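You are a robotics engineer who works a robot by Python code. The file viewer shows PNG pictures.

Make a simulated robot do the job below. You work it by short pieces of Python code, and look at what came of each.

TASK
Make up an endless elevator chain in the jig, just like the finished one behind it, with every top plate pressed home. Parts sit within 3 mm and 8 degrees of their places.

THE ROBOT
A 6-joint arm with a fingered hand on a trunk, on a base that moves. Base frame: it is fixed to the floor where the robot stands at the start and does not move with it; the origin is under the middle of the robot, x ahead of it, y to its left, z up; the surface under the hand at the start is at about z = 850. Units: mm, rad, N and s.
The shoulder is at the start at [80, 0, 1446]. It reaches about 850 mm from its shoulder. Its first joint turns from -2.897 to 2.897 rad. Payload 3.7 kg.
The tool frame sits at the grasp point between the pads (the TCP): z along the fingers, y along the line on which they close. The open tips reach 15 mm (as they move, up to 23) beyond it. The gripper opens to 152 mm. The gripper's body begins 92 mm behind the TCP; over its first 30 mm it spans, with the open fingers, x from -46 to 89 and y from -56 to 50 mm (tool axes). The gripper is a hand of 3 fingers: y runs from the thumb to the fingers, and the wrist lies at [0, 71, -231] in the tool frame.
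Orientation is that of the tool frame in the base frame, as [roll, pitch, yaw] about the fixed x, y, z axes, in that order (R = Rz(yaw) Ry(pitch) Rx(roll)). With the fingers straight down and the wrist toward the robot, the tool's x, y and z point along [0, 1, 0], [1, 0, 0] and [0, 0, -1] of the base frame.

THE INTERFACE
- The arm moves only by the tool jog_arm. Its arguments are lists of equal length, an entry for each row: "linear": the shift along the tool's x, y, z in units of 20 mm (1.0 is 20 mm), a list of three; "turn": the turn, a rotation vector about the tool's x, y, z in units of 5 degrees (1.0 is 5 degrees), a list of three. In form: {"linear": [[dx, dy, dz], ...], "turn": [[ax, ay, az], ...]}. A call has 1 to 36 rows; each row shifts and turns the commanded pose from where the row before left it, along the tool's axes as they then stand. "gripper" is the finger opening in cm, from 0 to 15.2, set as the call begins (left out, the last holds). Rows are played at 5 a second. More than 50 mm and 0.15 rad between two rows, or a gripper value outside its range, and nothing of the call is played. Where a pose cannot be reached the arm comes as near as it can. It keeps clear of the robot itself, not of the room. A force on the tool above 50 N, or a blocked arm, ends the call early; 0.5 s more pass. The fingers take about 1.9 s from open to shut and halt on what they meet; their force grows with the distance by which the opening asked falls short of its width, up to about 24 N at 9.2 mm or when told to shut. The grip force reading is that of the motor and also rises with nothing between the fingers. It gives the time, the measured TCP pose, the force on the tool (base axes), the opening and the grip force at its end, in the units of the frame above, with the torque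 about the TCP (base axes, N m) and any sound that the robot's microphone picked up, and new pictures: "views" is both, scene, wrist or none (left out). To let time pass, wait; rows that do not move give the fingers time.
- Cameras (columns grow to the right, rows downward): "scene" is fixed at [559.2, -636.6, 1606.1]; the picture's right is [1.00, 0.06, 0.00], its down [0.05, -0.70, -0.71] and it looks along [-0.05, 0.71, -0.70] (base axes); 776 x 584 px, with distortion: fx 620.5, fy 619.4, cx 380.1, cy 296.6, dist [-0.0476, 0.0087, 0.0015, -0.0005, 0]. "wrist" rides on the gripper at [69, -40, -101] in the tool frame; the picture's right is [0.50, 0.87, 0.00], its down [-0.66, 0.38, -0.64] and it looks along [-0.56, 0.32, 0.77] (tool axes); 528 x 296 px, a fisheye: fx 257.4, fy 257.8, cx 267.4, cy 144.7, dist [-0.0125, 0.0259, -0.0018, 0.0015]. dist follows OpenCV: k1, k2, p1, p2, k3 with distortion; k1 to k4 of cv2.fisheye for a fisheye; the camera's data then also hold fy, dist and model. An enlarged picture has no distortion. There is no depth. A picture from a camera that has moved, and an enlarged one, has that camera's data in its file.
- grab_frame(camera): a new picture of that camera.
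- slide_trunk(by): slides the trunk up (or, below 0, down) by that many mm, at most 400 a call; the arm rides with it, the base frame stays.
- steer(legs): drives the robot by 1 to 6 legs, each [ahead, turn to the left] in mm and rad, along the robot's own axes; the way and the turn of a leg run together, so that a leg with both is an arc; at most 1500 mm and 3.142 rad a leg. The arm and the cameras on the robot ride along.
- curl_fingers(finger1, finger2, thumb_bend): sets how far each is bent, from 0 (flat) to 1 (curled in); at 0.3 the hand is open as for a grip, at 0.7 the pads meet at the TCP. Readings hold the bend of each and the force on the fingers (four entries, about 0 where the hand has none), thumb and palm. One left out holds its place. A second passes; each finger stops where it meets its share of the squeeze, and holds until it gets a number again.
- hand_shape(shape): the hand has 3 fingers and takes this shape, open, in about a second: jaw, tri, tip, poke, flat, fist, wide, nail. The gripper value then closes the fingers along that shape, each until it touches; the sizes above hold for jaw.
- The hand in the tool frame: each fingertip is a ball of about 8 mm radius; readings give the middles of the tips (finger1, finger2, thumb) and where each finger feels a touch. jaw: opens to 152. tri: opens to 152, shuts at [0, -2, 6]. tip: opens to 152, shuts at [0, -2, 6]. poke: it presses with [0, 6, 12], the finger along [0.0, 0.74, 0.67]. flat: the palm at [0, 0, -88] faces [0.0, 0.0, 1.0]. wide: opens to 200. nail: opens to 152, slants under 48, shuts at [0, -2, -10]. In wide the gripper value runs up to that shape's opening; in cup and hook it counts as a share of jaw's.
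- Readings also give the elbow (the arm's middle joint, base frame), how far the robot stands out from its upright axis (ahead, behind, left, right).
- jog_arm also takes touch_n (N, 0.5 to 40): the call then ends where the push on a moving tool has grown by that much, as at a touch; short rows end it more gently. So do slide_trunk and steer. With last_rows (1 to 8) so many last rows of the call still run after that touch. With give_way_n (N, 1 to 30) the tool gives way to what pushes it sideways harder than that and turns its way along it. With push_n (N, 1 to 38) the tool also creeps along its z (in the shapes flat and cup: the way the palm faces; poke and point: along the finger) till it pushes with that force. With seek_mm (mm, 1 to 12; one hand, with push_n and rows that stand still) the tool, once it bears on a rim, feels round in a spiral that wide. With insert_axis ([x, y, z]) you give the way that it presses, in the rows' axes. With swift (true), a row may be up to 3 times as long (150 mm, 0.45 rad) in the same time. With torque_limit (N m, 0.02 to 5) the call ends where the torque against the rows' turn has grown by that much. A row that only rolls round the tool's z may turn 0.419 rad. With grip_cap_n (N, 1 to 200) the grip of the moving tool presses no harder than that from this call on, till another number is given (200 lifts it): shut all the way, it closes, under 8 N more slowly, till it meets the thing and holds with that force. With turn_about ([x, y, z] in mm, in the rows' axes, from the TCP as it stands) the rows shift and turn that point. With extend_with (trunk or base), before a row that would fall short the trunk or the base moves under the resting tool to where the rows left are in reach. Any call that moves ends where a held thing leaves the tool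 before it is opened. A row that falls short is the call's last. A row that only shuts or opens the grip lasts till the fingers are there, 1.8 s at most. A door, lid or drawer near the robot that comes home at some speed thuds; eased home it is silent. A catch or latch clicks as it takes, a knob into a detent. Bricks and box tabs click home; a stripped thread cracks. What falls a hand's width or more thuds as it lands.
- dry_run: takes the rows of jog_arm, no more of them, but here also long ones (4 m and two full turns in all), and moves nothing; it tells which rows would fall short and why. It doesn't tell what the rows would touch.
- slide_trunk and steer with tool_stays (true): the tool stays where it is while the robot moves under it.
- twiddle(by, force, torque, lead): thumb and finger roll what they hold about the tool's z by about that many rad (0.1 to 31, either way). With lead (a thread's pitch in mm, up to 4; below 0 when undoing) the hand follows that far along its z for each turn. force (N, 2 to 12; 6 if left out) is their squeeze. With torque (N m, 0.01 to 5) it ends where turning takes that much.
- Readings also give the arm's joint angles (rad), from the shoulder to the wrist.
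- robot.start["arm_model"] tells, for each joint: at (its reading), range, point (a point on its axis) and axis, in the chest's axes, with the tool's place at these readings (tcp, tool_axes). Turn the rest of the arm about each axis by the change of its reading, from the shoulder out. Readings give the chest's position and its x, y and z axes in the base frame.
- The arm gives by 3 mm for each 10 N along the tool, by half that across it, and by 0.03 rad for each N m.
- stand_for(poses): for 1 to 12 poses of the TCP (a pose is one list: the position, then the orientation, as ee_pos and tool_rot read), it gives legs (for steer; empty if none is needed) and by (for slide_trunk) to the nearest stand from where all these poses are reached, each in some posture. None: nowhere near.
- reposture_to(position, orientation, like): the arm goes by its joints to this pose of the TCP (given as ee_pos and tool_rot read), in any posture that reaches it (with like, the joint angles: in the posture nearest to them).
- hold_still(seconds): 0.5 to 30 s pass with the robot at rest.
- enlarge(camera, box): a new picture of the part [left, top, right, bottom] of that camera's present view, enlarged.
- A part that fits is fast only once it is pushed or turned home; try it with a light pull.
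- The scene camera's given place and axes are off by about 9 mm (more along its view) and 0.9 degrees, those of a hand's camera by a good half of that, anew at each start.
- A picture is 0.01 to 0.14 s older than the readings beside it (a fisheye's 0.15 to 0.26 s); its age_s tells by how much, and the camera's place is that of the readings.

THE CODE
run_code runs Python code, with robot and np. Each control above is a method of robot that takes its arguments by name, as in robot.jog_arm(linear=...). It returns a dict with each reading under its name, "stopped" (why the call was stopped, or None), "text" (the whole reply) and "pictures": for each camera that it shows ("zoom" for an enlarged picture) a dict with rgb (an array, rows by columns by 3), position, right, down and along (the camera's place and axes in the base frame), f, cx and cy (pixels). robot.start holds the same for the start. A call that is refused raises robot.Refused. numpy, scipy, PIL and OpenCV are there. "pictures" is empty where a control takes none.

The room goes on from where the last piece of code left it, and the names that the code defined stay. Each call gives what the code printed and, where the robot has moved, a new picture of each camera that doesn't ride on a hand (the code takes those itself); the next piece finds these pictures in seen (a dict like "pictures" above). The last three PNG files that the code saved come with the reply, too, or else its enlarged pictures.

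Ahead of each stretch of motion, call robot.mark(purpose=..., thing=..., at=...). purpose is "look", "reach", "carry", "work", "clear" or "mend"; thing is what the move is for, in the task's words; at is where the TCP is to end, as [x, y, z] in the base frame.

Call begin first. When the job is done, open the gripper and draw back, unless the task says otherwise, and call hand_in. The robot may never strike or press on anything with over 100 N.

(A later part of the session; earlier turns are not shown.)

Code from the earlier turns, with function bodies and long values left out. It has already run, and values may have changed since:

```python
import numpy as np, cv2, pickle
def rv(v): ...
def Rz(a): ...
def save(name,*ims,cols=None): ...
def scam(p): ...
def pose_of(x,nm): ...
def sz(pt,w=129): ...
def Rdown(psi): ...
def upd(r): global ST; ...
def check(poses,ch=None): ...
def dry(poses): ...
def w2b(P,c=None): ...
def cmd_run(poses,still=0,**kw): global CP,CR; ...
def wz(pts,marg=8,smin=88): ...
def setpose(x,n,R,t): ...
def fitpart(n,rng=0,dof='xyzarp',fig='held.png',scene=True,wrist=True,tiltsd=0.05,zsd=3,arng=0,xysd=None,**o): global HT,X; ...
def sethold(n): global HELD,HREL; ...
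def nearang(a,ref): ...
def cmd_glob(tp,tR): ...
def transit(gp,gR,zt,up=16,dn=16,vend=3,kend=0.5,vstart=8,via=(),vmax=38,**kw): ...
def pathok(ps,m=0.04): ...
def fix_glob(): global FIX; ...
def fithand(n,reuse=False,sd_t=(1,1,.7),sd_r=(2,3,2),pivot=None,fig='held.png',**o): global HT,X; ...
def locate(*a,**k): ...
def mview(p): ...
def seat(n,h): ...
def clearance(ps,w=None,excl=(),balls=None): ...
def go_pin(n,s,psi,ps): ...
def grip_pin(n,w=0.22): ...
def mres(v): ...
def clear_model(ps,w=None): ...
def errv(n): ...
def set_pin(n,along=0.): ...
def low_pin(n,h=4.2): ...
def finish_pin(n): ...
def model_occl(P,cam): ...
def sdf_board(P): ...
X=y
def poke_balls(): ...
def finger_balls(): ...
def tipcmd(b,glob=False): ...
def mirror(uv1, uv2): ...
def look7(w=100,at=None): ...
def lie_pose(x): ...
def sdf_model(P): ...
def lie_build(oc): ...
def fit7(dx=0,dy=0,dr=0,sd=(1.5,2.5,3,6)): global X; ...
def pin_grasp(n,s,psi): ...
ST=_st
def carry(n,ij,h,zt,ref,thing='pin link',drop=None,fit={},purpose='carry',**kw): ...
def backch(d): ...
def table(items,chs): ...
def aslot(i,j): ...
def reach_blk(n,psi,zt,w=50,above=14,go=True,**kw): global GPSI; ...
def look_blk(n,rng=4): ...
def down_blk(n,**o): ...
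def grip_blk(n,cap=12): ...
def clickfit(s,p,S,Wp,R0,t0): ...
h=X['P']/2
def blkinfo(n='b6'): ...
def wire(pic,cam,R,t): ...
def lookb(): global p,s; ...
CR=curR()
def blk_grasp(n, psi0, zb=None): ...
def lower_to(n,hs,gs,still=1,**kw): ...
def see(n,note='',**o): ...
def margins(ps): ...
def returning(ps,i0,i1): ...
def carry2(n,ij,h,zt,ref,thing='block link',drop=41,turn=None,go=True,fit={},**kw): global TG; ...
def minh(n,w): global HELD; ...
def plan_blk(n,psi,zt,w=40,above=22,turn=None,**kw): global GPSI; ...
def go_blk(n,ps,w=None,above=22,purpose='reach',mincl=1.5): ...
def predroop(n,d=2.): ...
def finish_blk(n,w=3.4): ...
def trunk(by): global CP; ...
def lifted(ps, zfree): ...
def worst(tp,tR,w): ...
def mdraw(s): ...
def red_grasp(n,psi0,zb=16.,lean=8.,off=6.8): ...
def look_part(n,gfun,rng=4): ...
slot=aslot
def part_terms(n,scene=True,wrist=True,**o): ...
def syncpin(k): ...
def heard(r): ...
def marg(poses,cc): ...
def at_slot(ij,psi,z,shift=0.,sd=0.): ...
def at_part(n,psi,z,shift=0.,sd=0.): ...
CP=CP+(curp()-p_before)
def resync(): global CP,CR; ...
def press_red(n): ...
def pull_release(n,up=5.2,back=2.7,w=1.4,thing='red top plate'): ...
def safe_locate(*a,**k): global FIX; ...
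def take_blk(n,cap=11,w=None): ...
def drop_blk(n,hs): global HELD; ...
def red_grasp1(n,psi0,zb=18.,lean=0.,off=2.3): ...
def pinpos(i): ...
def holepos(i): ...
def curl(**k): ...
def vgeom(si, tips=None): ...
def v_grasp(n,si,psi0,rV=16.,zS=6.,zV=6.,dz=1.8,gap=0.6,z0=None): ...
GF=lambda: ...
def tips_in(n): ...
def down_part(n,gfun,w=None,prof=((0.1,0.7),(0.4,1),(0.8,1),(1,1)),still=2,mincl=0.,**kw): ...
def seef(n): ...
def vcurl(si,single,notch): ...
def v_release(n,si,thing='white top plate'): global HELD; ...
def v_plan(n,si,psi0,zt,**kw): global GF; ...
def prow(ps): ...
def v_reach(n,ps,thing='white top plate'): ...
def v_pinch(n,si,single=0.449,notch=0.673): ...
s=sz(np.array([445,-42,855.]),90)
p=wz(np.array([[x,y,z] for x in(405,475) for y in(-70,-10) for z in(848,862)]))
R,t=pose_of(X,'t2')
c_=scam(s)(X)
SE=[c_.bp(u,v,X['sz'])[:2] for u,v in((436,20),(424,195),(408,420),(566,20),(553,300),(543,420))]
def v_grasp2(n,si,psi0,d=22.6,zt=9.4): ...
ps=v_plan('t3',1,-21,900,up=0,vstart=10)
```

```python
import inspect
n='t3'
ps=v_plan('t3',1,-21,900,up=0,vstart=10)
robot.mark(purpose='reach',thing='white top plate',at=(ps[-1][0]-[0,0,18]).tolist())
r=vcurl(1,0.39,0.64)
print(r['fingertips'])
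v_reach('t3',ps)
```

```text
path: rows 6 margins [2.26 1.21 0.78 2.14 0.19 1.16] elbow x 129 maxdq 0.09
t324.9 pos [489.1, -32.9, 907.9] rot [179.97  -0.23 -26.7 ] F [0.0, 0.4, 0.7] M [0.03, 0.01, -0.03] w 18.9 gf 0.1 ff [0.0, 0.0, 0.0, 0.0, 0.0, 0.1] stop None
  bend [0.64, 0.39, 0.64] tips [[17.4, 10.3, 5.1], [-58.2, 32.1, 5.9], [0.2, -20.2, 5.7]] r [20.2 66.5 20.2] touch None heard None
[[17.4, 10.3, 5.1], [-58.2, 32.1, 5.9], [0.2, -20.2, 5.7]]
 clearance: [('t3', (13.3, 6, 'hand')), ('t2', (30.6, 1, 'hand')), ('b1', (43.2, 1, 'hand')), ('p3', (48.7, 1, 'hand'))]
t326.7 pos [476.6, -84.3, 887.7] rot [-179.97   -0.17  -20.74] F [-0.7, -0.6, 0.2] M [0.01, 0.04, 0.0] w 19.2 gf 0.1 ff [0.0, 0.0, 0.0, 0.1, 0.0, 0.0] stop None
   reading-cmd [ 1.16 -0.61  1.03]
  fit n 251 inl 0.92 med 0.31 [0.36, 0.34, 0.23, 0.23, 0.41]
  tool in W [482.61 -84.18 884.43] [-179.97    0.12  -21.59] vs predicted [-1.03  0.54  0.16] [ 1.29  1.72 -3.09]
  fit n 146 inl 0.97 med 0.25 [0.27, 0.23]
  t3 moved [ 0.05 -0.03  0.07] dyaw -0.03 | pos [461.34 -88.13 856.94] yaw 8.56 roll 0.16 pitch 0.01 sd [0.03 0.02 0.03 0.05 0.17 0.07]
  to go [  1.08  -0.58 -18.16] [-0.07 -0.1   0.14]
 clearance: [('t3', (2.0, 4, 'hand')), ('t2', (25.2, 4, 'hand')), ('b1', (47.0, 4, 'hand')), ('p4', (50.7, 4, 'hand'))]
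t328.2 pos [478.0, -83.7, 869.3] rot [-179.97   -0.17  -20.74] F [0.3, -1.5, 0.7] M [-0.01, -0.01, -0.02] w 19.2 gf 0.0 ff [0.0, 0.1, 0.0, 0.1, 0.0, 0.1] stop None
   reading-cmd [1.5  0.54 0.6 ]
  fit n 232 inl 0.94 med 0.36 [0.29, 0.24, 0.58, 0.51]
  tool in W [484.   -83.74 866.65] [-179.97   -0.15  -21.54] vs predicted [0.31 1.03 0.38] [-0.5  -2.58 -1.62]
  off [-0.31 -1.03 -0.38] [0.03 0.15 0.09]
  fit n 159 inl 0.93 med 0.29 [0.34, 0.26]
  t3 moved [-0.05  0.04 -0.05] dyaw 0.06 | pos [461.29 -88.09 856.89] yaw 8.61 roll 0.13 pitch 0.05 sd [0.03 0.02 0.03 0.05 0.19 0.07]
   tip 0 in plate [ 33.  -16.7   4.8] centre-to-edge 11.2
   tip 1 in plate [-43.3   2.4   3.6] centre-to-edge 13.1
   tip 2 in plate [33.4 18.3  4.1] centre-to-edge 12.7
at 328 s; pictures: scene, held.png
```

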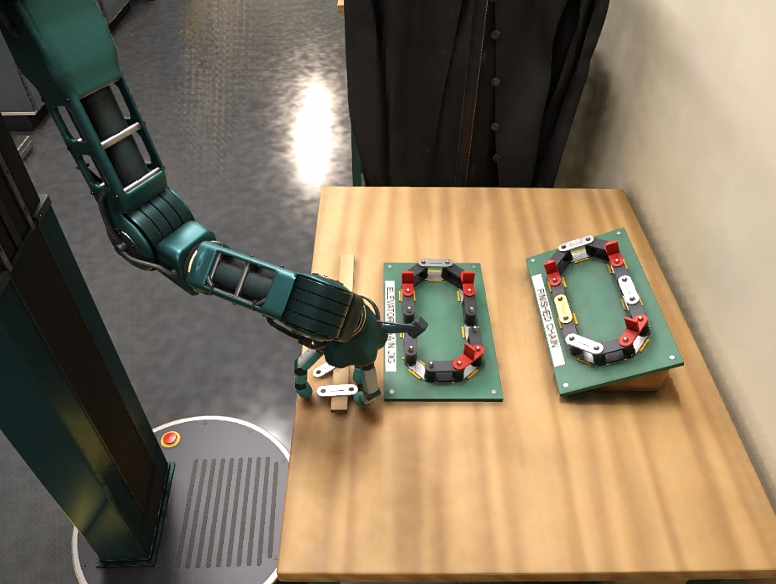

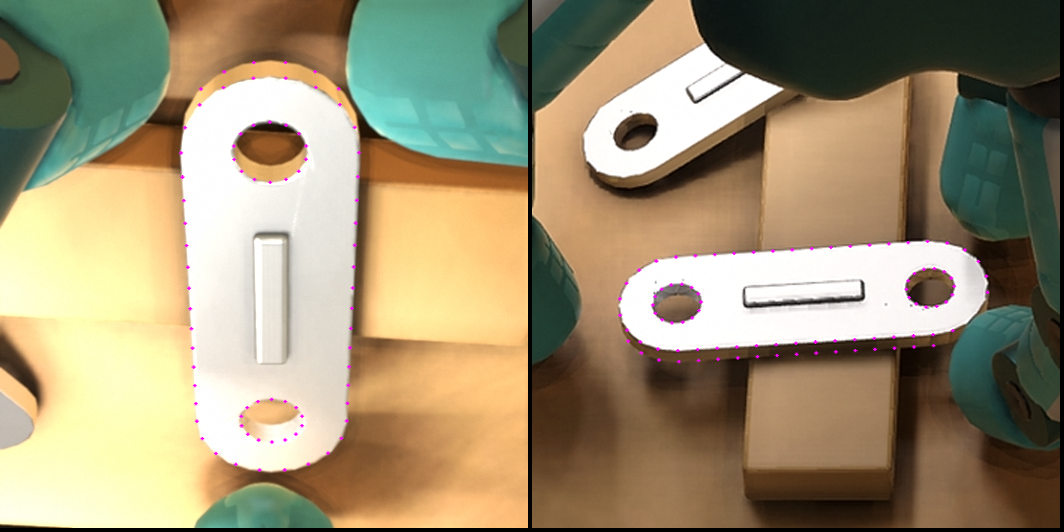

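```python
v_pinch('t3',1)
```

```text
t329.5 pos [478.1, -83.5, 869.7] rot [-179.97   -0.17  -20.74] F [-0.7, 0.5, 0.7] M [-0.01, -0.03, -0.01] w 11.6 gf 2.7 ff [1.3, 1.7, 0.0, 0.0, 2.2, 0.0] stop None
  bend [0.65, 0.43, 0.67] tips [[13.5, 7.8, 6.9], [-51.2, 29.5, 6.0], [-0.1, -13.8, 6.4]] r [15.6 59.1 13.8] touch [[8.2, 5.2, 7.7], [-45.0, 27.1, 6.9], [0.0, -7.3, 8.4]] heard None
  fit n 107 inl 0.95 med 0.38 [0.24, 0.4]
  tool in W [484.34 -83.98 867.44] [-179.95   -0.37  -21.56] vs predicted [ 0.34 -0.25  0.8 ] [-1.08 -3.74 -0.47]
  fit n 142 inl 0.92 med 0.36 [0.45, 0.28]
  t3 moved [ 0.28 -0.02  0.01] dyaw 0.65 | pos [461.57 -88.11 856.9 ] yaw 9.26 roll 0.03 pitch 0.52 sd [0.04 0.03 0.04 0.08 0.25 0.1 ]
   tip 0 in plate [ 30.7 -13.2   4. ] centre-to-edge 7.0
   tip 1 in plate [-35.9   1.3   3.9] centre-to-edge 5.6
   tip 2 in plate [30.1 12.3  4.4] centre-to-edge 5.9
  in tool: centre [-19.73  12.21  10.41] axis -30.8 up [ 0.01 -0.01 -1.  ]
at 329 s; pictures: scene, held.png
```

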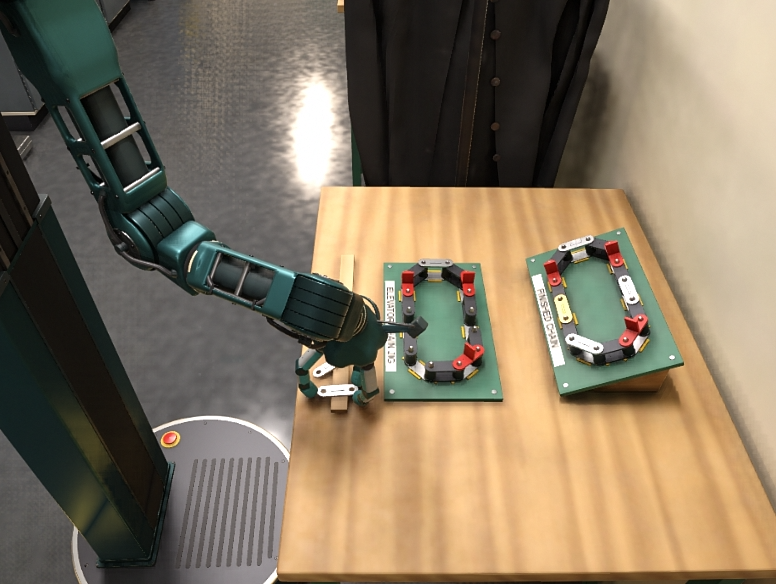

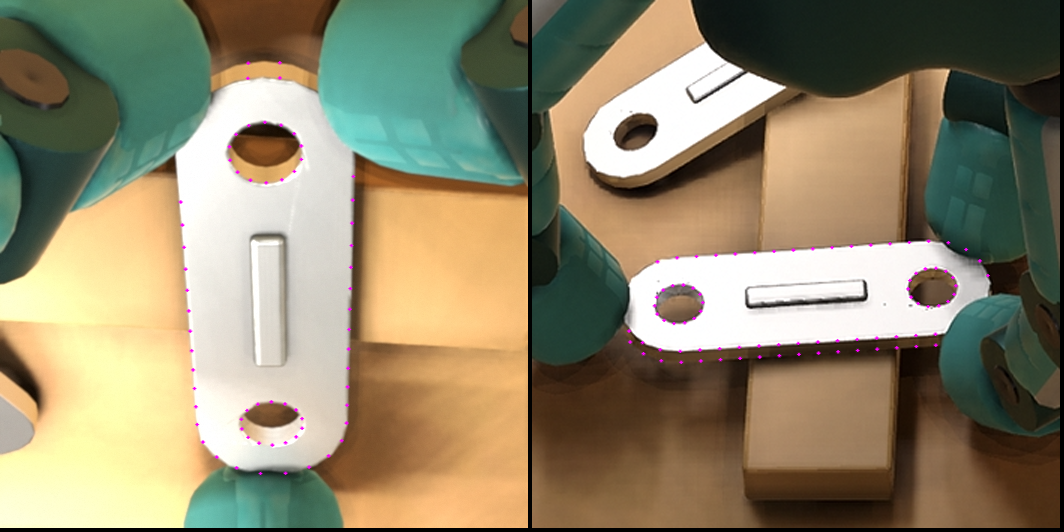

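```python
c,a=slot(4,5);print(c,np.degrees(a))
robot.mark(purpose='carry',thing='white top plate',at=(w2b(np.r_[c,X['jz']+40])).tolist())
ps=[(CP+[0,0,z],CR) for z in (1.5,4.5,9,15)]
r=cmd_run(ps,still=2);print(r['fingertips'],r.get('touch'), [k for k in r.keys()])
fix_glob();locate('lift',excl=['t3']);fithand('t3',pivot=(0,0,1.5),sd_t=(1,1,1),sd_r=(2,2,1.5));tips_in('t3');sethold('t3')
```

```text
[582.45 -38.93] -42.738066531231766
t330.8 pos [477.7, -86.1, 885.2] rot [-179.97   -0.17  -20.8 ] F [0.2, -0.3, -0.5] M [0.02, 0.0, 0.0] w 10.9 gf 2.4 ff [1.5, 1.9, 0.0, 0.0, 2.1, 0.1] stop None
   reading-cmd [ 1.2  -1.86  1.5 ]
[[13.5, 7.8, 6.9], [-50.9, 29.4, 6.7], [-0.3, -13.6, 7.5]] [[7.0, 6.3, 8.6], [-44.9, 27.3, 6.9], [0.0, -6.9, 8.8]] ['stopped', 'text', 'clock', 'ee_pos', 'tool_rot', 'contact_force', 'mean force', 'moment', 'grip_width', 'grasp_force', 'shape', 'bend', 'finger forces', 'fingertips', 'touch', 'joint angles', 'elbow', "joints allow a turn about the tool's z of", 'trunk travel left (down, up)', 'robot x, y, heading', 'stands out', 'chest position', 'chest axes', 'pictures']
  fit n 105 inl 0.85 med 0.38 [0.68, 0.34]
  tool in W [484.82 -84.68 882.15] [-179.91   -0.09  -21.48] vs predicted [0.12 0.62 0.89] [ 2.21 -0.3  -3.73]
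  fit n 119 inl 0.89 med 0.41 [0.45, 0.4]
  t3 moved [ 1.57 -0.49  1.04] dyaw -0.35 | pos [463.58 -89.3  872.73] yaw 8.99 roll 2.45 pitch 0.77 sd [0.06 0.03 0.06 0.1  0.38 0.12]
   tip 0 in plate [ 29.4 -12.2   3.4] centre-to-edge 5.4
   tip 1 in plate [-37.1   1.8   2. ] centre-to-edge 6.8
   tip 2 in plate [28.3 13.2  1.8] centre-to-edge 5.7
  in tool: centre [-18.09  12.09   9.37] axis -30.5 up [ 0.03  0.03 -1.  ]
at 331 s; pictures: scene, held.png
```

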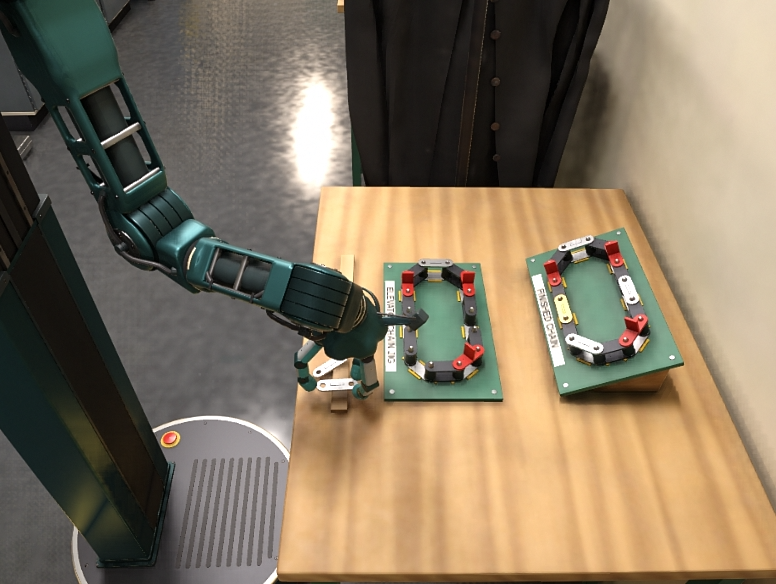

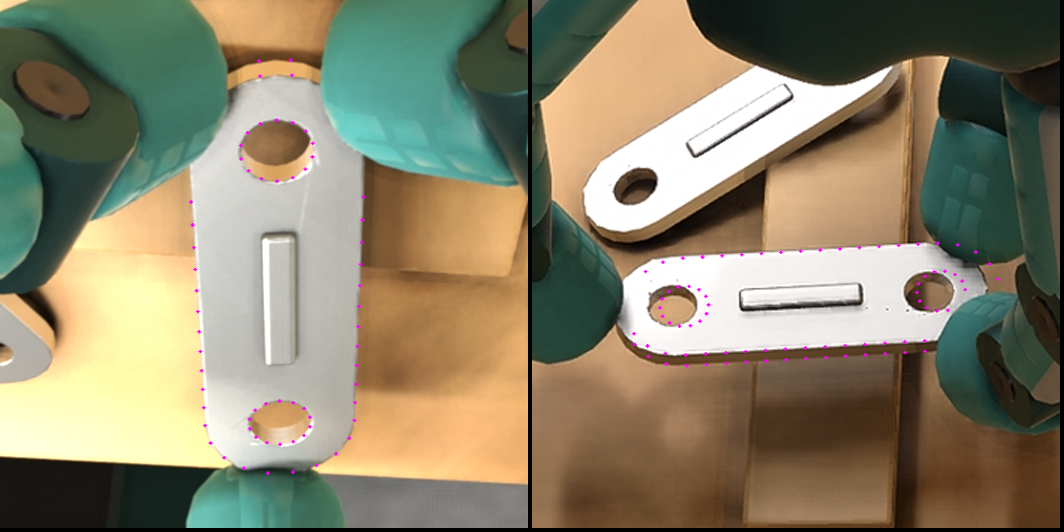

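```python
locate('lift2',excl=['t3']);fithand('t3',pivot=(0,0,1.5),sd_t=(2,2,2),sd_r=(2,2,1.5));fithand('t3',pivot=(0,0,1.5),sd_t=(2,2,2),sd_r=(2,2,1.5));tips_in('t3');sethold('t3')
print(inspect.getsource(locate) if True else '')
```

```text
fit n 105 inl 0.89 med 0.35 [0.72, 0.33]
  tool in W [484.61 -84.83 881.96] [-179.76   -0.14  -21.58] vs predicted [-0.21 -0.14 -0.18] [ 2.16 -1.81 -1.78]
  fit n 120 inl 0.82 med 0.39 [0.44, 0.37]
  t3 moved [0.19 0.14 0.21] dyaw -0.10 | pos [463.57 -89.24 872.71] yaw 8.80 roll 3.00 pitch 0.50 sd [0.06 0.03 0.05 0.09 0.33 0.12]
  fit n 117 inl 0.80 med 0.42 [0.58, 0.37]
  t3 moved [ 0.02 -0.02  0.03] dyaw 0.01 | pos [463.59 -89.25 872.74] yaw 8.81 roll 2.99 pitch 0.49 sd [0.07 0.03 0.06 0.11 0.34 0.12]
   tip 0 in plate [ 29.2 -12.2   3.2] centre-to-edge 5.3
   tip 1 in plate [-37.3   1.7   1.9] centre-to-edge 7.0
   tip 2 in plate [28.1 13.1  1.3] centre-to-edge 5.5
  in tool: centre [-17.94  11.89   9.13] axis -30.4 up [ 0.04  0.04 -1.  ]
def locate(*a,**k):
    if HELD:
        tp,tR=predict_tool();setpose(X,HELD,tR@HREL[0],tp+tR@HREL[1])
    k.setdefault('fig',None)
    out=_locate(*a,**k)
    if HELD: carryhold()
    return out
at 331 s; pictures: held.png
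```

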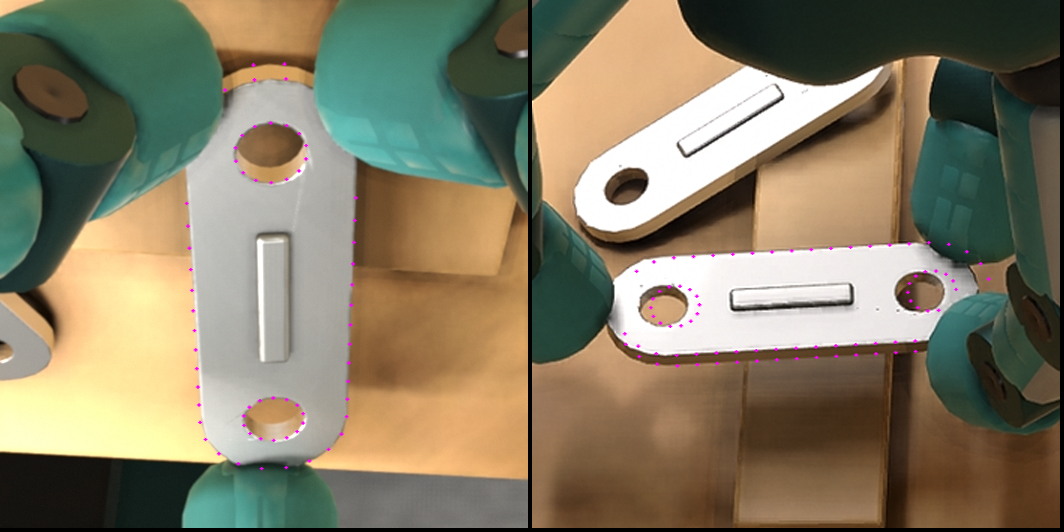

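```python
R,t=pose_of(X,'t3')
setpose(X,'t3',Rz(np.radians(9)),t+[-2.2,0.6,-2.0])
fithand('t3',pivot=(0,0,1.5),sd_t=(1,1,1),sd_r=(2,2,1.5));fithand('t3',pivot=(0,0,1.5),sd_t=(1,1,1),sd_r=(2,2,1.5));tips_in('t3');sethold('t3');print({k:X[k] for k in X if k[0] not in 'pbrty' or len(k)<3})
```

```text
fit n 119 inl 0.82 med 0.43 [0.46, 0.41]
  t3 moved [ 2.16 -0.6   1.96] dyaw -0.14 | pos [463.55 -89.26 872.7 ] yaw 8.86 roll 2.90 pitch 0.49 sd [0.07 0.03 0.06 0.1  0.37 0.12]
  fit n 118 inl 0.81 med 0.46 [0.59, 0.38]
  t3 moved [-0.    0.    0.02] dyaw -0.03 | pos [463.55 -89.25 872.72] yaw 8.82 roll 2.90 pitch 0.51 sd [0.07 0.04 0.06 0.12 0.37 0.14]
   tip 0 in plate [ 29.2 -12.3   3.2] centre-to-edge 5.3
   tip 1 in plate [-37.3   1.7   1.9] centre-to-edge 7.0
   tip 2 in plate [28.1 13.1  1.4] centre-to-edge 5.5
  in tool: centre [-17.98  11.9    9.15] axis -30.4 up [ 0.04  0.03 -1.  ]
{'P': np.float64(41.735473342518645), 'gh': np.float64(2.717006293875026), 'gc': 1.0, 'gt': np.float64(3.777524323804213), 'gw': np.float64(10.223076518068051), 'ge': np.float64(31.085814433079914), 'gl': np.float64(24.083675294280173), 'gs': np.float64(5.879350542389831), 'ja': np.float64(0.06814487740879653), 'jx': np.float64(611.2565302511495), 'jy': np.float64(61.41246715415089), 'jz': 856, 'bw': 176, 'bl': 301, 'bx': -4, 'by': 0, 'bt': 6, 's0': np.float64(0.9106361180332126), 's1': 0.0, 's2': np.float64(7.048969425127626), 's3': 0.0, 's4': 0.0, 's5': 0.0, 'w0': 0.0, 'w1': 0.0, 'w2': 0.0, 'w3': 0.0, 'w4': 0.0, 'w5': 0.0, 'tz': np.float64(847.7423539267718), 't': np.float64(2.934304457991094), 'R': np.float64(9.29482099559182), 'pr': np.float64(3.587339890624483), 'ph': np.float64(37.84148653224823), 'bh': np.float64(26.148443689882296), 'Rb': np.float64(9.54230139101958), 't2': np.float64(3.0166901417137604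), 'R2': np.float64(9.503707257633662), 'hr': np.float64(3.9404816027391707), 'cw': np.float64(3.5688481604840128), 'cl': np.float64(18.706565103708076), 'ch': np.float64(26.94429819534655), 'sz': np.float64(856.8678785255622)}
at 331 s; pictures: held.png
```

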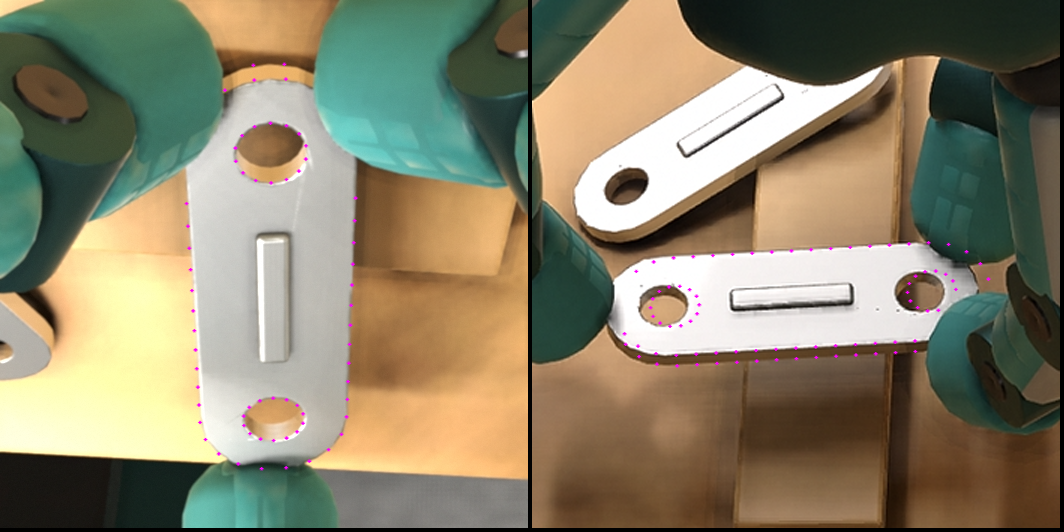

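```python
setpose(X,'t3',Rz(np.radians(9)),np.array([462.0,-88.9,871.6]));sethold('t3')
carry2('t3',(4,5),45.5,922,-43,thing='white top plate',drop=10,dn=4,vmax=30,up=4,fit=dict(pivot=(0,0,1.5)))
```

```text
in tool: centre [-19.55  12.15  10.26] axis -30.6 up [ 0. -0. -1.]
 goal [589.83 -51.72 913.94] [-179.78   -0.1   -72.46]
 path: rows 13 margins [2.26 1.25 0.81 2.14 0.16 0.39] elbow x 137 maxdq 0.13
 clearance: [('p4', (7.5, 12, 'hand')), ('b4', (10.3, 12, 'hand')), ('b1', (10.9, 12, 'hand')), ('r2', (12.9, 12, 'hand'))]
 model clearance 148 at row 12
t334.3 pos [590.5, -52.8, 914.1] rot [-179.85    0.11  -72.48] F [-0.9, 0.4, 0.4] M [0.0, -0.02, 0.0] w 10.8 gf 2.8 ff [1.4, 1.8, 0.0, 0.0, 2.0, 0.0] stop None
   reading-cmd [ 0.67 -1.08  0.16]
  tips [[13.5, 7.8, 6.9], [-50.9, 29.4, 6.7], [-0.3, -13.6, 7.5]]
  fit n 849 inl 0.82 med 0.44 [0.85, 0.53, 0.1, 1.32, 0.47, 0.16, 0.54, None, 0.36, 0.28, 0.84, 0.53, None, 0.66, 0.18, 1.15, 0.42, None, None, 0.16, 0.39, 0.73, 0.21, 0.42, None, 0.24, 0.49, 0.62, 0.66, 0.33, 0.34, None, 0.33, 1.37, 0.74, 0.21, None, 0.63, 0.14, 0.52]
  tool in W [599.05 -53.08 911.68] [179.93  -0.03 -73.33] vs predicted [-0.6   1.08 -0.19] [ 0.21  5.82 -0.21]
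  fit n 104 inl 0.95 med 0.24 [0.26, 0.2]
  t3 moved [-0.73 -0.3  -1.03] dyaw 0.09 | pos [581.06 -38.14 900.39] yaw -42.66 roll 2.51 pitch 1.71 sd [0.03 0.03 0.05 0.05 0.23 0.08]
  in tool: centre [-19.48  12.93  11.29] axis -30.7 up [ 0.05  0.02 -1.  ]
  err along -1.55 across -0.36 yaw 0.07 height 44.39 roll 2.51 pitch 1.71
at 334 s; pictures: scene, held.png
```

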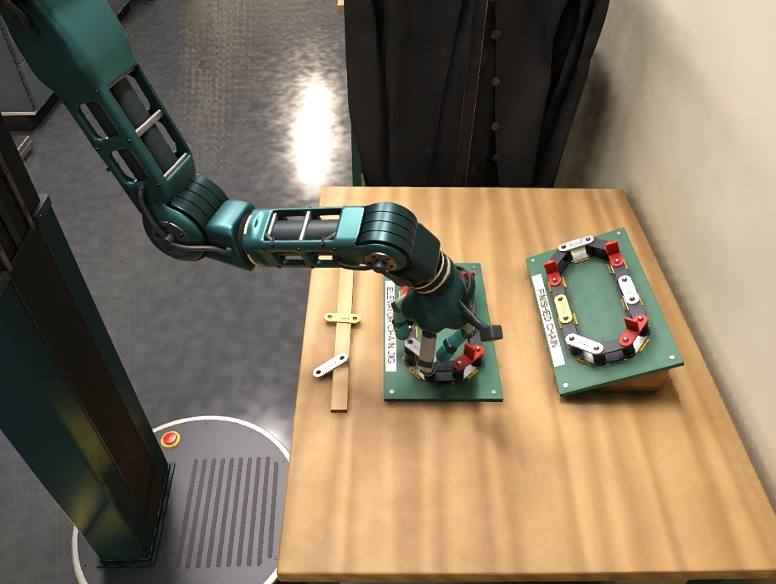

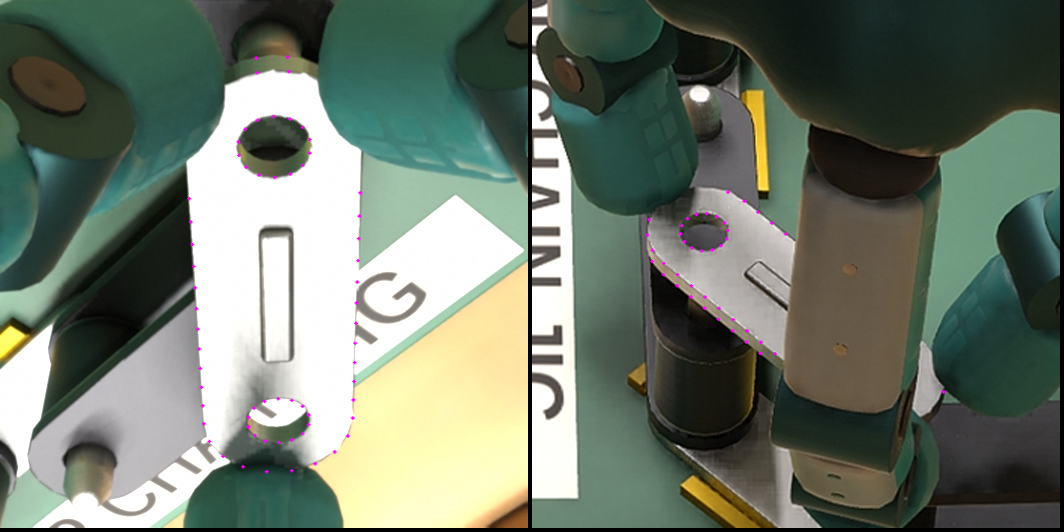

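```python
n='t3'
lower_to(n,[42.8,41.4,40.3,39.8],[.4,.85,1,1],still=2);seef(n);print(ST['touch'],ST['fingertips'])
```

```text
t335.6 pos [593.1, -52.9, 910.5] rot [178.93  -2.98 -72.42] F [-0.1, 0.0, -0.1] M [0.02, 0.01, 0.0] w 10.8 gf 2.5 ff [1.4, 1.8, 0.0, 0.0, 2.0, 0.1] stop None
   reading-cmd [ 1.83 -1.    0.49]
  fit n 723 inl 0.80 med 0.46 [1.44, 0.73, 0.11, 0.84, 0.46, 0.12, 0.51, None, 0.26, 0.3, 1.32, 0.53, None, 0.49, 0.42, 0.7, 0.46, 0.3, None, 0.33, 0.66, 1.7, 0.47, 0.16, 1.25, 0.49, 0.6, None, 0.68, 0.6, 0.2, 0.26, None, None, 0.4, 0.81]
  tool in W [600.84 -54.08 908.69] [178.63  -2.96 -73.26] vs predicted [ 0.33 -0.8   0.98] [-3.01 -0.82  2.04]
  fit n 100 inl 0.94 med 0.29 [0.31, 0.27]
  t3 moved [-0.06  0.1  -0.12] dyaw -0.04 | pos [582.7 -39.7 896.6] yaw -42.66 roll 0.90 pitch 0.02 sd [0.04 0.04 0.06 0.06 0.32 0.1 ]
  in tool: centre [-19.59  12.96  11.41] axis -30.7 up [ 0.06  0.04 -1.  ]
  err along 0.71 across -0.40 yaw 0.07 height 40.60 roll 0.90 pitch 0.02
[[7.8, 4.9, 9.9], [-44.9, 27.1, 8.7], [-0.1, -6.6, 8.9]] [[13.5, 7.8, 6.9], [-50.9, 29.4, 6.7], [-0.3, -13.6, 7.5]]
at 336 s; pictures: scene, held.png
```

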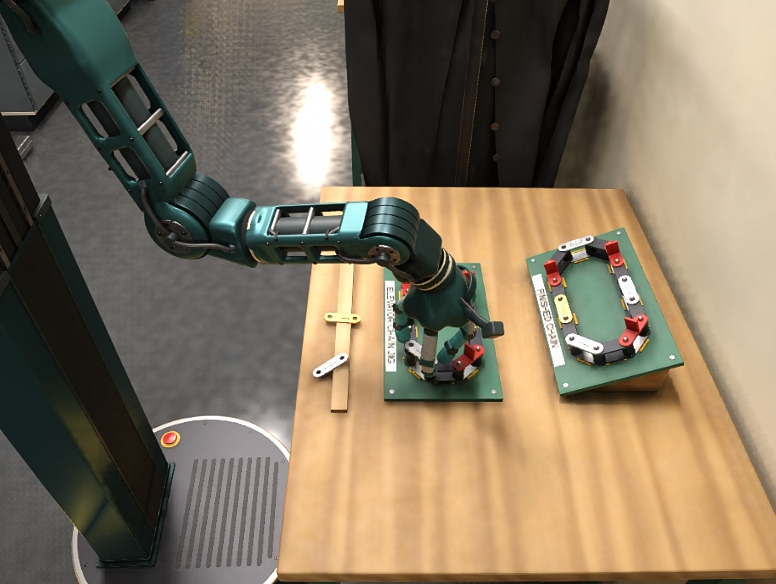

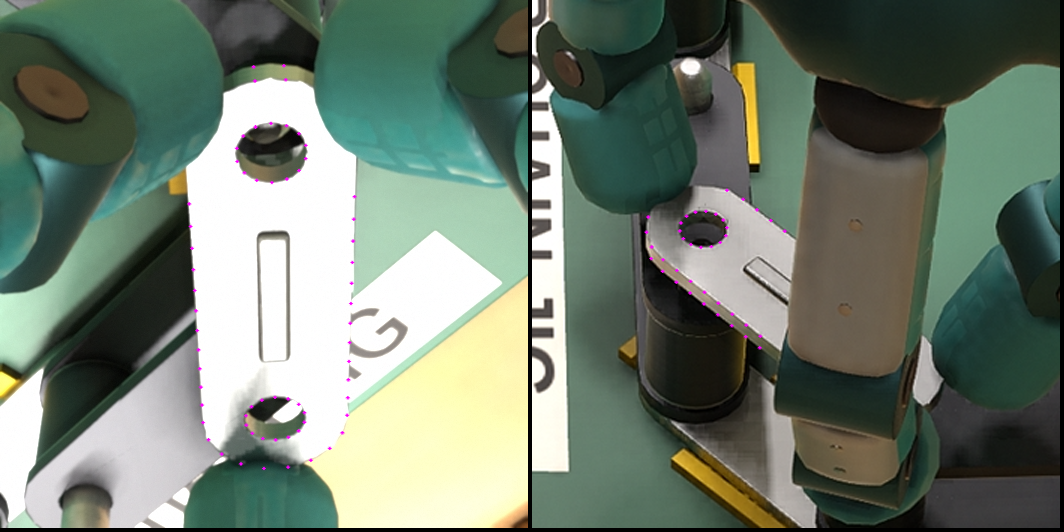

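```python
lower_to(n,[39.0,37.0,35.2],[.8,.8,.8],still=2);seef(n);print(ST['touch'],ST['fingertips'])
```

```text
t336.7 pos [592.5, -51.3, 904.8] rot [178.42  -3.27 -72.48] F [1.0, -0.2, 1.1] M [0.06, 0.0, -0.01] w 10.9 gf 2.4 ff [1.5, 2.5, 0.0, 0.1, 2.1, 0.1] stop None
   reading-cmd [ 1.36 -0.11  0.15]
  fit n 704 inl 0.78 med 0.43 [1.51, 0.83, 0.08, 1.43, 0.43, 0.13, 0.53, None, 0.33, 0.3, 1.58, 0.47, None, 0.56, 0.36, 0.62, 0.42, 0.32, None, 0.29, None, 0.45, 1.73, 0.3, 0.14, 1.55, 0.26, 0.61, None, 0.72, 0.64, 0.3, 0.24, None, None, 0.63, 0.68]
  tool in W [600.43 -53.56 903.08] [177.98  -3.36 -73.24] vs predicted [-0.29 -0.18 -0.19] [-0.66  0.56  0.82]
  fit n 69 inl 0.94 med 0.30 [0.3, 0.3]
  t3 moved [-0.09  0.06 -0.23] dyaw -0.02 | pos [582.11 -39.23 890.77] yaw -42.70 roll 0.14 pitch -0.08 sd [0.06 0.06 0.08 0.09 0.33 0.17]
  in tool: centre [-19.69  13.01  11.64] axis -30.6 up [ 0.06  0.04 -1.  ]
  err along -0.05 across -0.45 yaw 0.04 height 34.77 roll 0.14 pitch -0.08
[[8.1, 4.8, 10.4], [-46.5, 26.7, 9.2], [0.2, -7.2, 8.7]] [[13.5, 7.8, 6.9], [-50.9, 29.4, 6.7], [-0.3, -13.6, 7.5]]
at 337 s; pictures: scene, held.png
```

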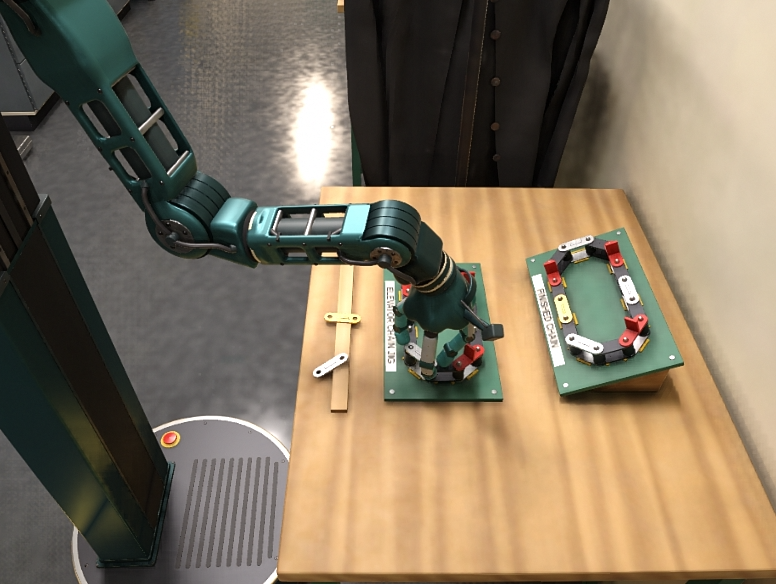

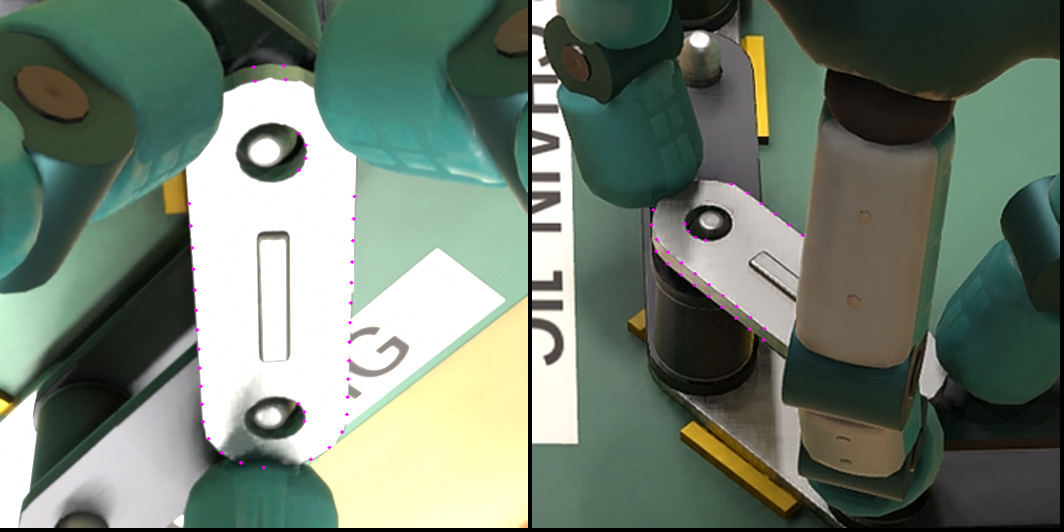

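```python
v_release('t3',1)
```

```text
t337.9 pos [592.5, -51.4, 904.7] rot [178.42  -3.27 -72.48] F [-0.6, -0.1, 0.0] M [0.02, -0.02, 0.01] w 18.9 gf 0.0 ff [0.1, 0.1, 0.0, 0.1, 0.0, 0.0] stop None
  bend [0.63, 0.4, 0.64] tips [[16.9, 10.9, 6.5], [-56.5, 32.8, 6.4], [0.4, -19.4, 5.4]] r [20.1 65.3 19.4] touch None heard None
  fit n 735 inl 0.80 med 0.43 [1.54, 0.66, 0.2, 0.56, 0.44, 0.23, 0.51, 0.46, 0.37, 0.23, 1.59, 0.38, None, 0.57, 0.19, 0.65, 0.49, 0.35, None, 0.2, None, 0.3, 0.3, 0.57, 0.17, 0.99, 0.45, 0.84, None, 0.67, 0.77, 0.27, 0.2, None, None, 0.56, 0.82]
  tool in W [600.38 -53.5  902.42] [178.02  -3.32 -73.22] vs predicted [-0.05  0.05 -0.67] [ 0.91 -0.54  0.26]
  fit n 79 inl 0.97 med 0.22 [0.28, 0.12]
  t3 moved [ 0.07  0.   -0.78] dyaw -0.68 | pos [582.52 -38.93 886.72] yaw -43.42 roll -0.65 pitch 0.32 sd [0.04 0.03 0.05 0.06 0.21 0.09]
  err along 0.05 across 0.05 yaw -0.68 height 30.72 roll -0.65 pitch 0.32
   tip 0 in plate [ 32.3 -16.6  10.6] centre-to-edge 10.7
   tip 1 in plate [-42.1   0.9   6.9] centre-to-edge 11.8
   tip 2 in plate [33.1 17.9 10.1] centre-to-edge 12.2
at 338 s; pictures: scene, held.png
```

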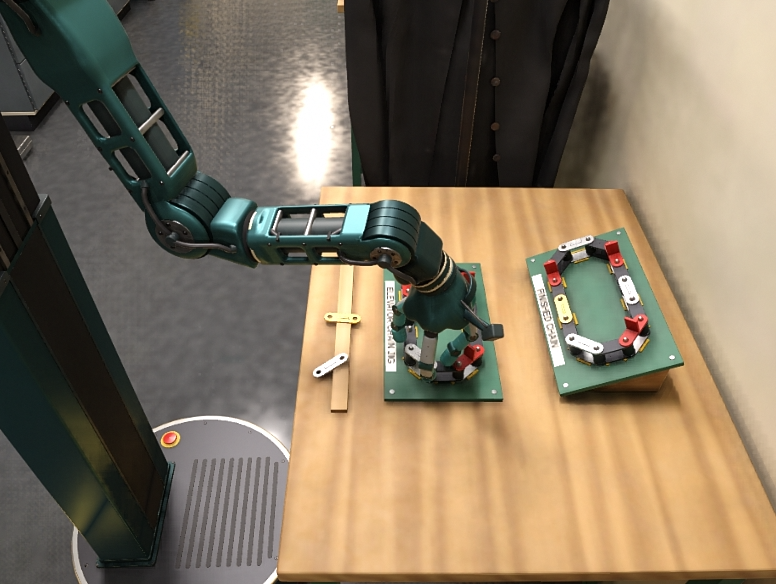

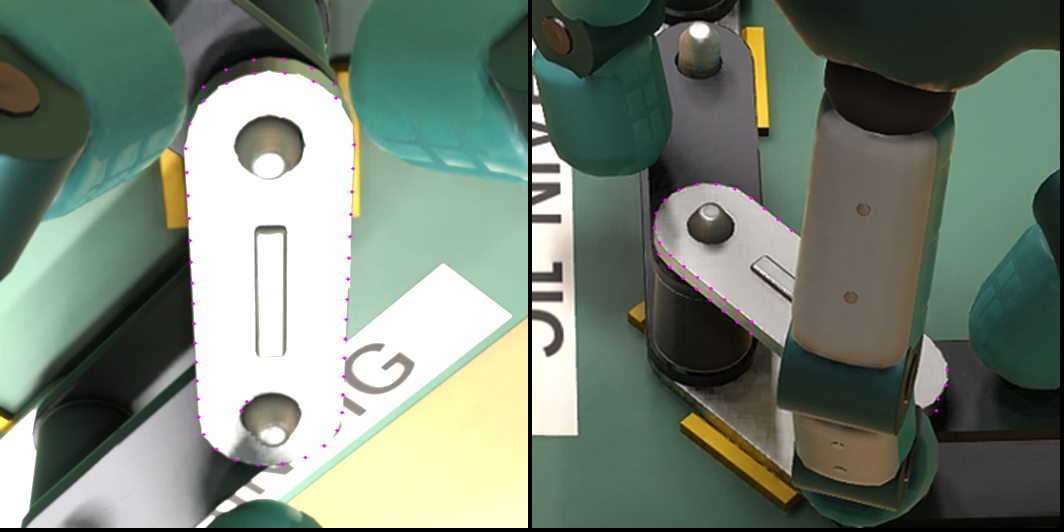

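```python
seat('t3',31.0)
print({k:X['t2'+k] for k in 'xyzarp'}, np.degrees(X['t2a']))
s=sz(np.array([447,-39,855]),w=60) if False else None
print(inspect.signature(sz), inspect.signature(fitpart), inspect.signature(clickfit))
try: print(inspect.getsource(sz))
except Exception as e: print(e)
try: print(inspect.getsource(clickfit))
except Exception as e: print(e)
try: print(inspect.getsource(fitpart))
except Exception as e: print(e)
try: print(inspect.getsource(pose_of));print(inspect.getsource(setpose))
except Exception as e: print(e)
```

```text
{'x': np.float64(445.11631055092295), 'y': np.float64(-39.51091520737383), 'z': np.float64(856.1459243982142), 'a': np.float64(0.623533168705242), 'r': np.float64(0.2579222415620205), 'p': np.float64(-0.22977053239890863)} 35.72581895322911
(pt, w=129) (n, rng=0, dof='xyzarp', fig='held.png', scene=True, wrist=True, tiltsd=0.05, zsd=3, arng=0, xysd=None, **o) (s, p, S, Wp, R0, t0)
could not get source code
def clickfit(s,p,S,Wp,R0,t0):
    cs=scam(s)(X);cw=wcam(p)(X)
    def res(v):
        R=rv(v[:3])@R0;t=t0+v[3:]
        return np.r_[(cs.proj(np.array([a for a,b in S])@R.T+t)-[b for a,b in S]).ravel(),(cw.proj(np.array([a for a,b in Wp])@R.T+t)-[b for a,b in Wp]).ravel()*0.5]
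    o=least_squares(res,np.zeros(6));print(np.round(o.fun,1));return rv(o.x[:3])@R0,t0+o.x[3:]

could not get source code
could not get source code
at 338 s; pictures: none, as the robot has not moved
```

```python
old={k:X['t2'+k] for k in 'xyzarp'}
res=[]
for r0 in (-12,-6,0):
    for k in old: X['t2'+k]=old[k]
    X['t2r']=np.radians(r0);X['t2z']=856.0
    fitpart('t2',dof='xyzarp',wrist=False,tiltsd=0.3,fig=f't2_{abs(r0)}.png')
    res.append({k:X['t2'+k] for k in 'xyzarp'})
```

```text
fit n 92 inl 0.99 med 0.16 [0.16]
  t2 moved [ 0.26  0.3  -1.37] dyaw -2.92 | pos [445.38 -39.21 854.63] yaw 32.81 roll -7.86 pitch -13.74 sd [0.08 0.4  0.5  0.32 0.14 0.39]
  fit n 92 inl 0.99 med 0.16 [0.16]
  t2 moved [ 0.25  0.32 -1.41] dyaw -2.96 | pos [445.37 -39.19 854.59] yaw 32.76 roll -7.84 pitch -13.79 sd [0.08 0.42 0.51 0.33 0.14 0.4 ]
  fit n 92 inl 0.99 med 0.16 [0.16]
  t2 moved [ 0.25  0.35 -1.44] dyaw -2.95 | pos [445.37 -39.16 854.56] yaw 32.77 roll -7.83 pitch -13.78 sd [0.08 0.4  0.5  0.32 0.14 0.39]
at 338 s; pictures: t2_12.png, t2_6.png, t2_0.png
```

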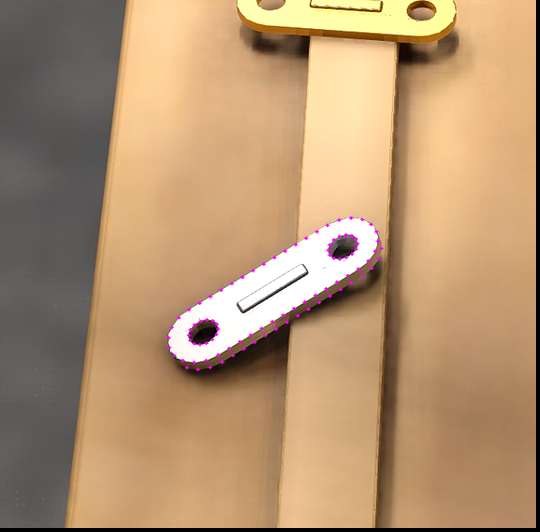

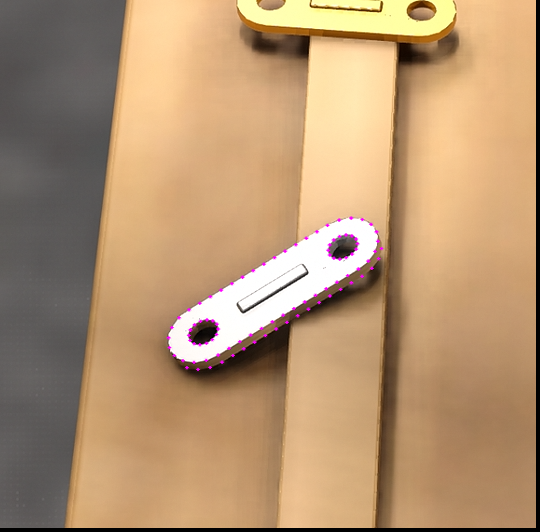

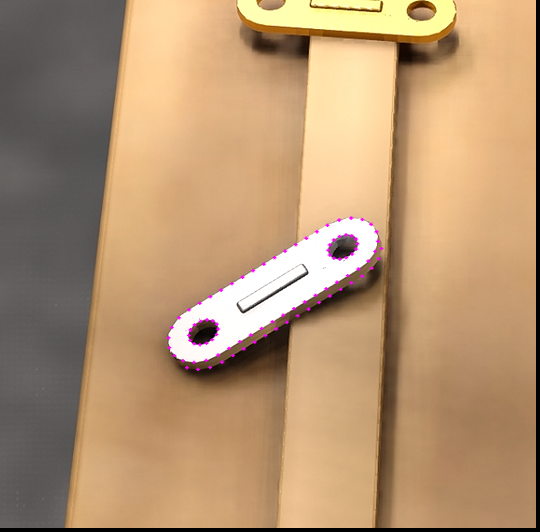

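```python
X['t2z']=855.2;X['t2y']=-39.7
R,t=pose_of(X,'t2');print(R@[15,0,3]+t,R@[h,0,3]+t,R@[-h,0,3]+t)
a=X['t2a'];d=np.array([np.cos(a),np.sin(a),0])
pt=R@[15,0,3]+t
tp=np.r_[pt[:2],X['sz']+3+8.3+6]-66.5*d;tR=Rdown(a-np.pi/2)
gp,gR=cmd_glob(tp+[0,0,12],tR);print(gp)
ps=transit(gp,gR,922,up=14,dn=4,vend=4)
pathok(ps);clearance(ps);dry(ps)
```

```text
[456.66 -31.65 861.65] [461.41 -28.49 863.04] [427.69 -51.   853.13]
[393.14 -68.03 888.62]
 path: rows 11 margins [2.19 0.89 0.44 2.24 0.47 0.36] elbow x 38 maxdq 0.12
 clearance: [('b1', (2.5, 1, 'hand')), ('t3', (3.1, 1, 'hand')), ('r2', (4.1, 1, 'hand')), ('b4', (4.5, 1, 'hand'))]
at 338 s; pictures: scene
```

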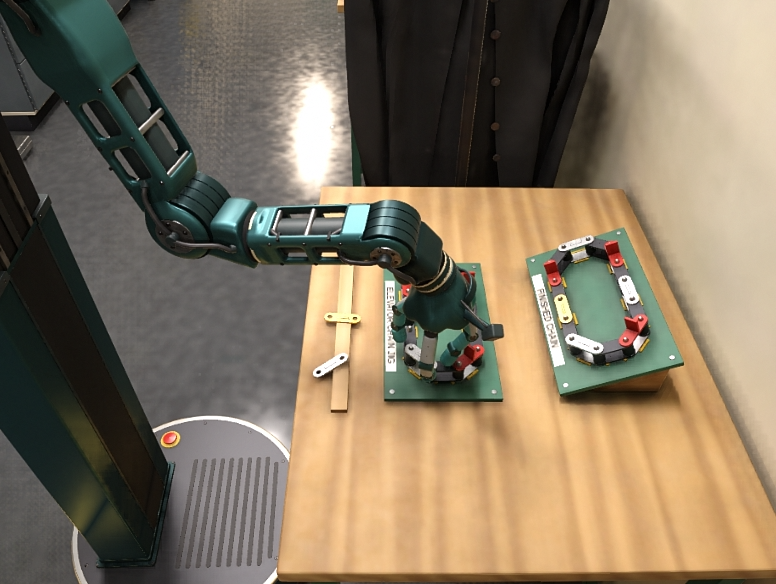

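```python
print(dry(ps))
ps2=ps+[cmd_glob(tp,tR)]
print(dry(ps2))
tpy,tRy,_=v_grasp2('y1',2,-91);print(tpy)
psy=transit(*cmd_glob(tpy,tRy),922,up=14,dn=18,vend=4);print(check(psy));print(dry(psy))
```

```text
every row is in reach
fingertips at the last pose, as now bent (base frame): [[394.0, -87.0, 882.0], [334.0, -38.0, 883.0], [409.0, -57.0, 883.0]]
every row is in reach
fingertips at the last pose, as now bent (base frame): [[394.0, -87.0, 870.0], [334.0, -38.0, 871.0], [409.0, -57.0, 871.0]]
[429.78  59.97 866.27]
 path: rows 12 margins [ 2.57  0.87  0.44  2.6   0.77 -0.11] elbow x 20 maxdq 6.13
rows 12 margins [ 2.57  0.87  0.44  2.6   0.77 -0.11] elbow x 20 maxdq 6.13
would fall short: row 6, 7, 8 (row 6: joint 6 at its end (1 is at the shoulder); short by 33.0 mm and 0.07 rad; another posture of the arm reaches the last pose; with extend_with the robot looks for a place from which the rows are in reach)
fingertips at the last pose, as now bent (base frame): [[410.0, 42.0, 863.0], [388.0, 116.0, 864.0], [439.0, 59.0, 864.0]]
at 338 s; pictures: scene
```

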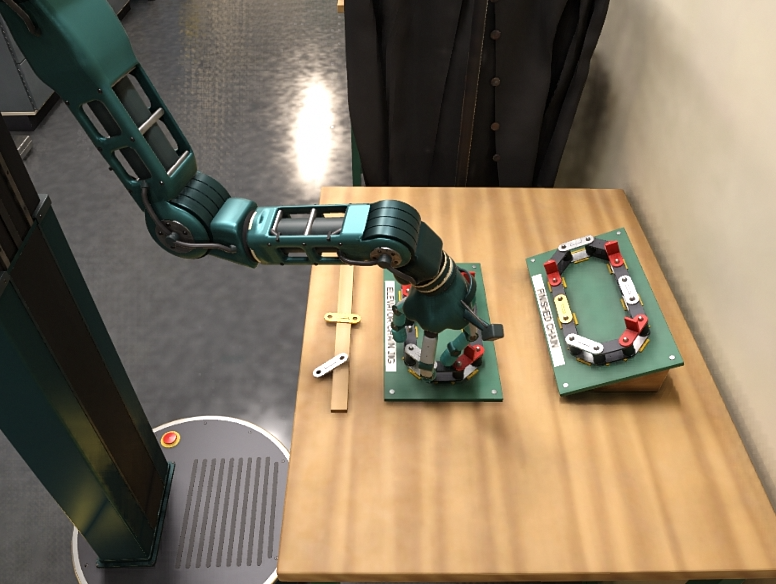

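```python
gp,gR=cmd_glob(tp+[0,0,15],tR)
ps=transit(gp,gR,922,up=14,dn=4,vend=4);pathok(ps);cl=clearance(ps)
robot.mark(purpose='mend',thing='white top plate',at=(gp-[0,0,15]).tolist())
r=cmd_run(ps,still=0);assert not r['stopped']
r=vcurl(2,0.39,0.64)
fix_glob()
try: locate('over t2',rng=4,excl=['t2'],maxd=300)
except ValueError as e: print('no landmarks',e)
fithand('t2',pivot=(0,0,0),sd_t=(1.5,1.5,1),sd_r=(1,1,1.5));tips_in('t2')
```

```text
path: rows 11 margins [2.19 0.89 0.44 2.24 0.47 0.36] elbow x 38 maxdq 0.11
 clearance: [('b1', (2.4, 1, 'hand')), ('t3', (3.1, 1, 'hand')), ('r2', (4.1, 1, 'hand')), ('b4', (4.5, 1, 'hand'))]
t340.5 pos [393.5, -66.7, 890.1] rot [-179.91   -0.06  -56.44] F [-0.8, -0.4, -0.5] M [0.01, -0.04, 0.0] w 18.7 gf 0.0 ff [0.0, 0.0, 0.0, 0.1, 0.0, 0.0] stop None
   reading-cmd [ 0.35  1.34 -1.49]
t341.8 pos [393.8, -66.9, 890.4] rot [-179.91   -0.17  -56.44] F [-0.2, 0.2, -0.1] M [-0.02, -0.01, -0.02] w 36.2 gf 0.1 ff [0.0, 0.0, 0.0, 0.0, 0.0, 0.0] stop None
  bend [0.64, 0.46, 0.59] tips [[16.9, 10.7, 6.2], [-46.3, 26.9, 6.7], [-0.2, -38.4, 9.7]] r [20.  53.5 38.4] touch None heard None
  fit n 61 inl 0.97 med 0.43 [0.43]
  tool in W [400.17 -66.2  890.36] [179.75  -0.08 -57.02] vs predicted [-0.58  1.45  1.19] [-3.51  3.01  3.69]
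  fit n 253 inl 0.89 med 0.31 [0.29, 0.38, 0.35, 0.25]
  t2 moved [ 0.65 -2.02  2.63] dyaw -1.28 | pos [446.02 -41.72 857.83] yaw 31.49 roll -7.43 pitch -15.67 sd [0.02 0.05 0.08 0.12 0.14 0.19]
   tip 0 in plate [-53.  -18.5  40.1] centre-to-edge 27.5
   tip 1 in plate [-69.2  43.5  52.5] centre-to-edge 55.6
   tip 2 in plate [-6.9  1.1 25.8] centre-to-edge -8.4
at 342 s; pictures: scene
```

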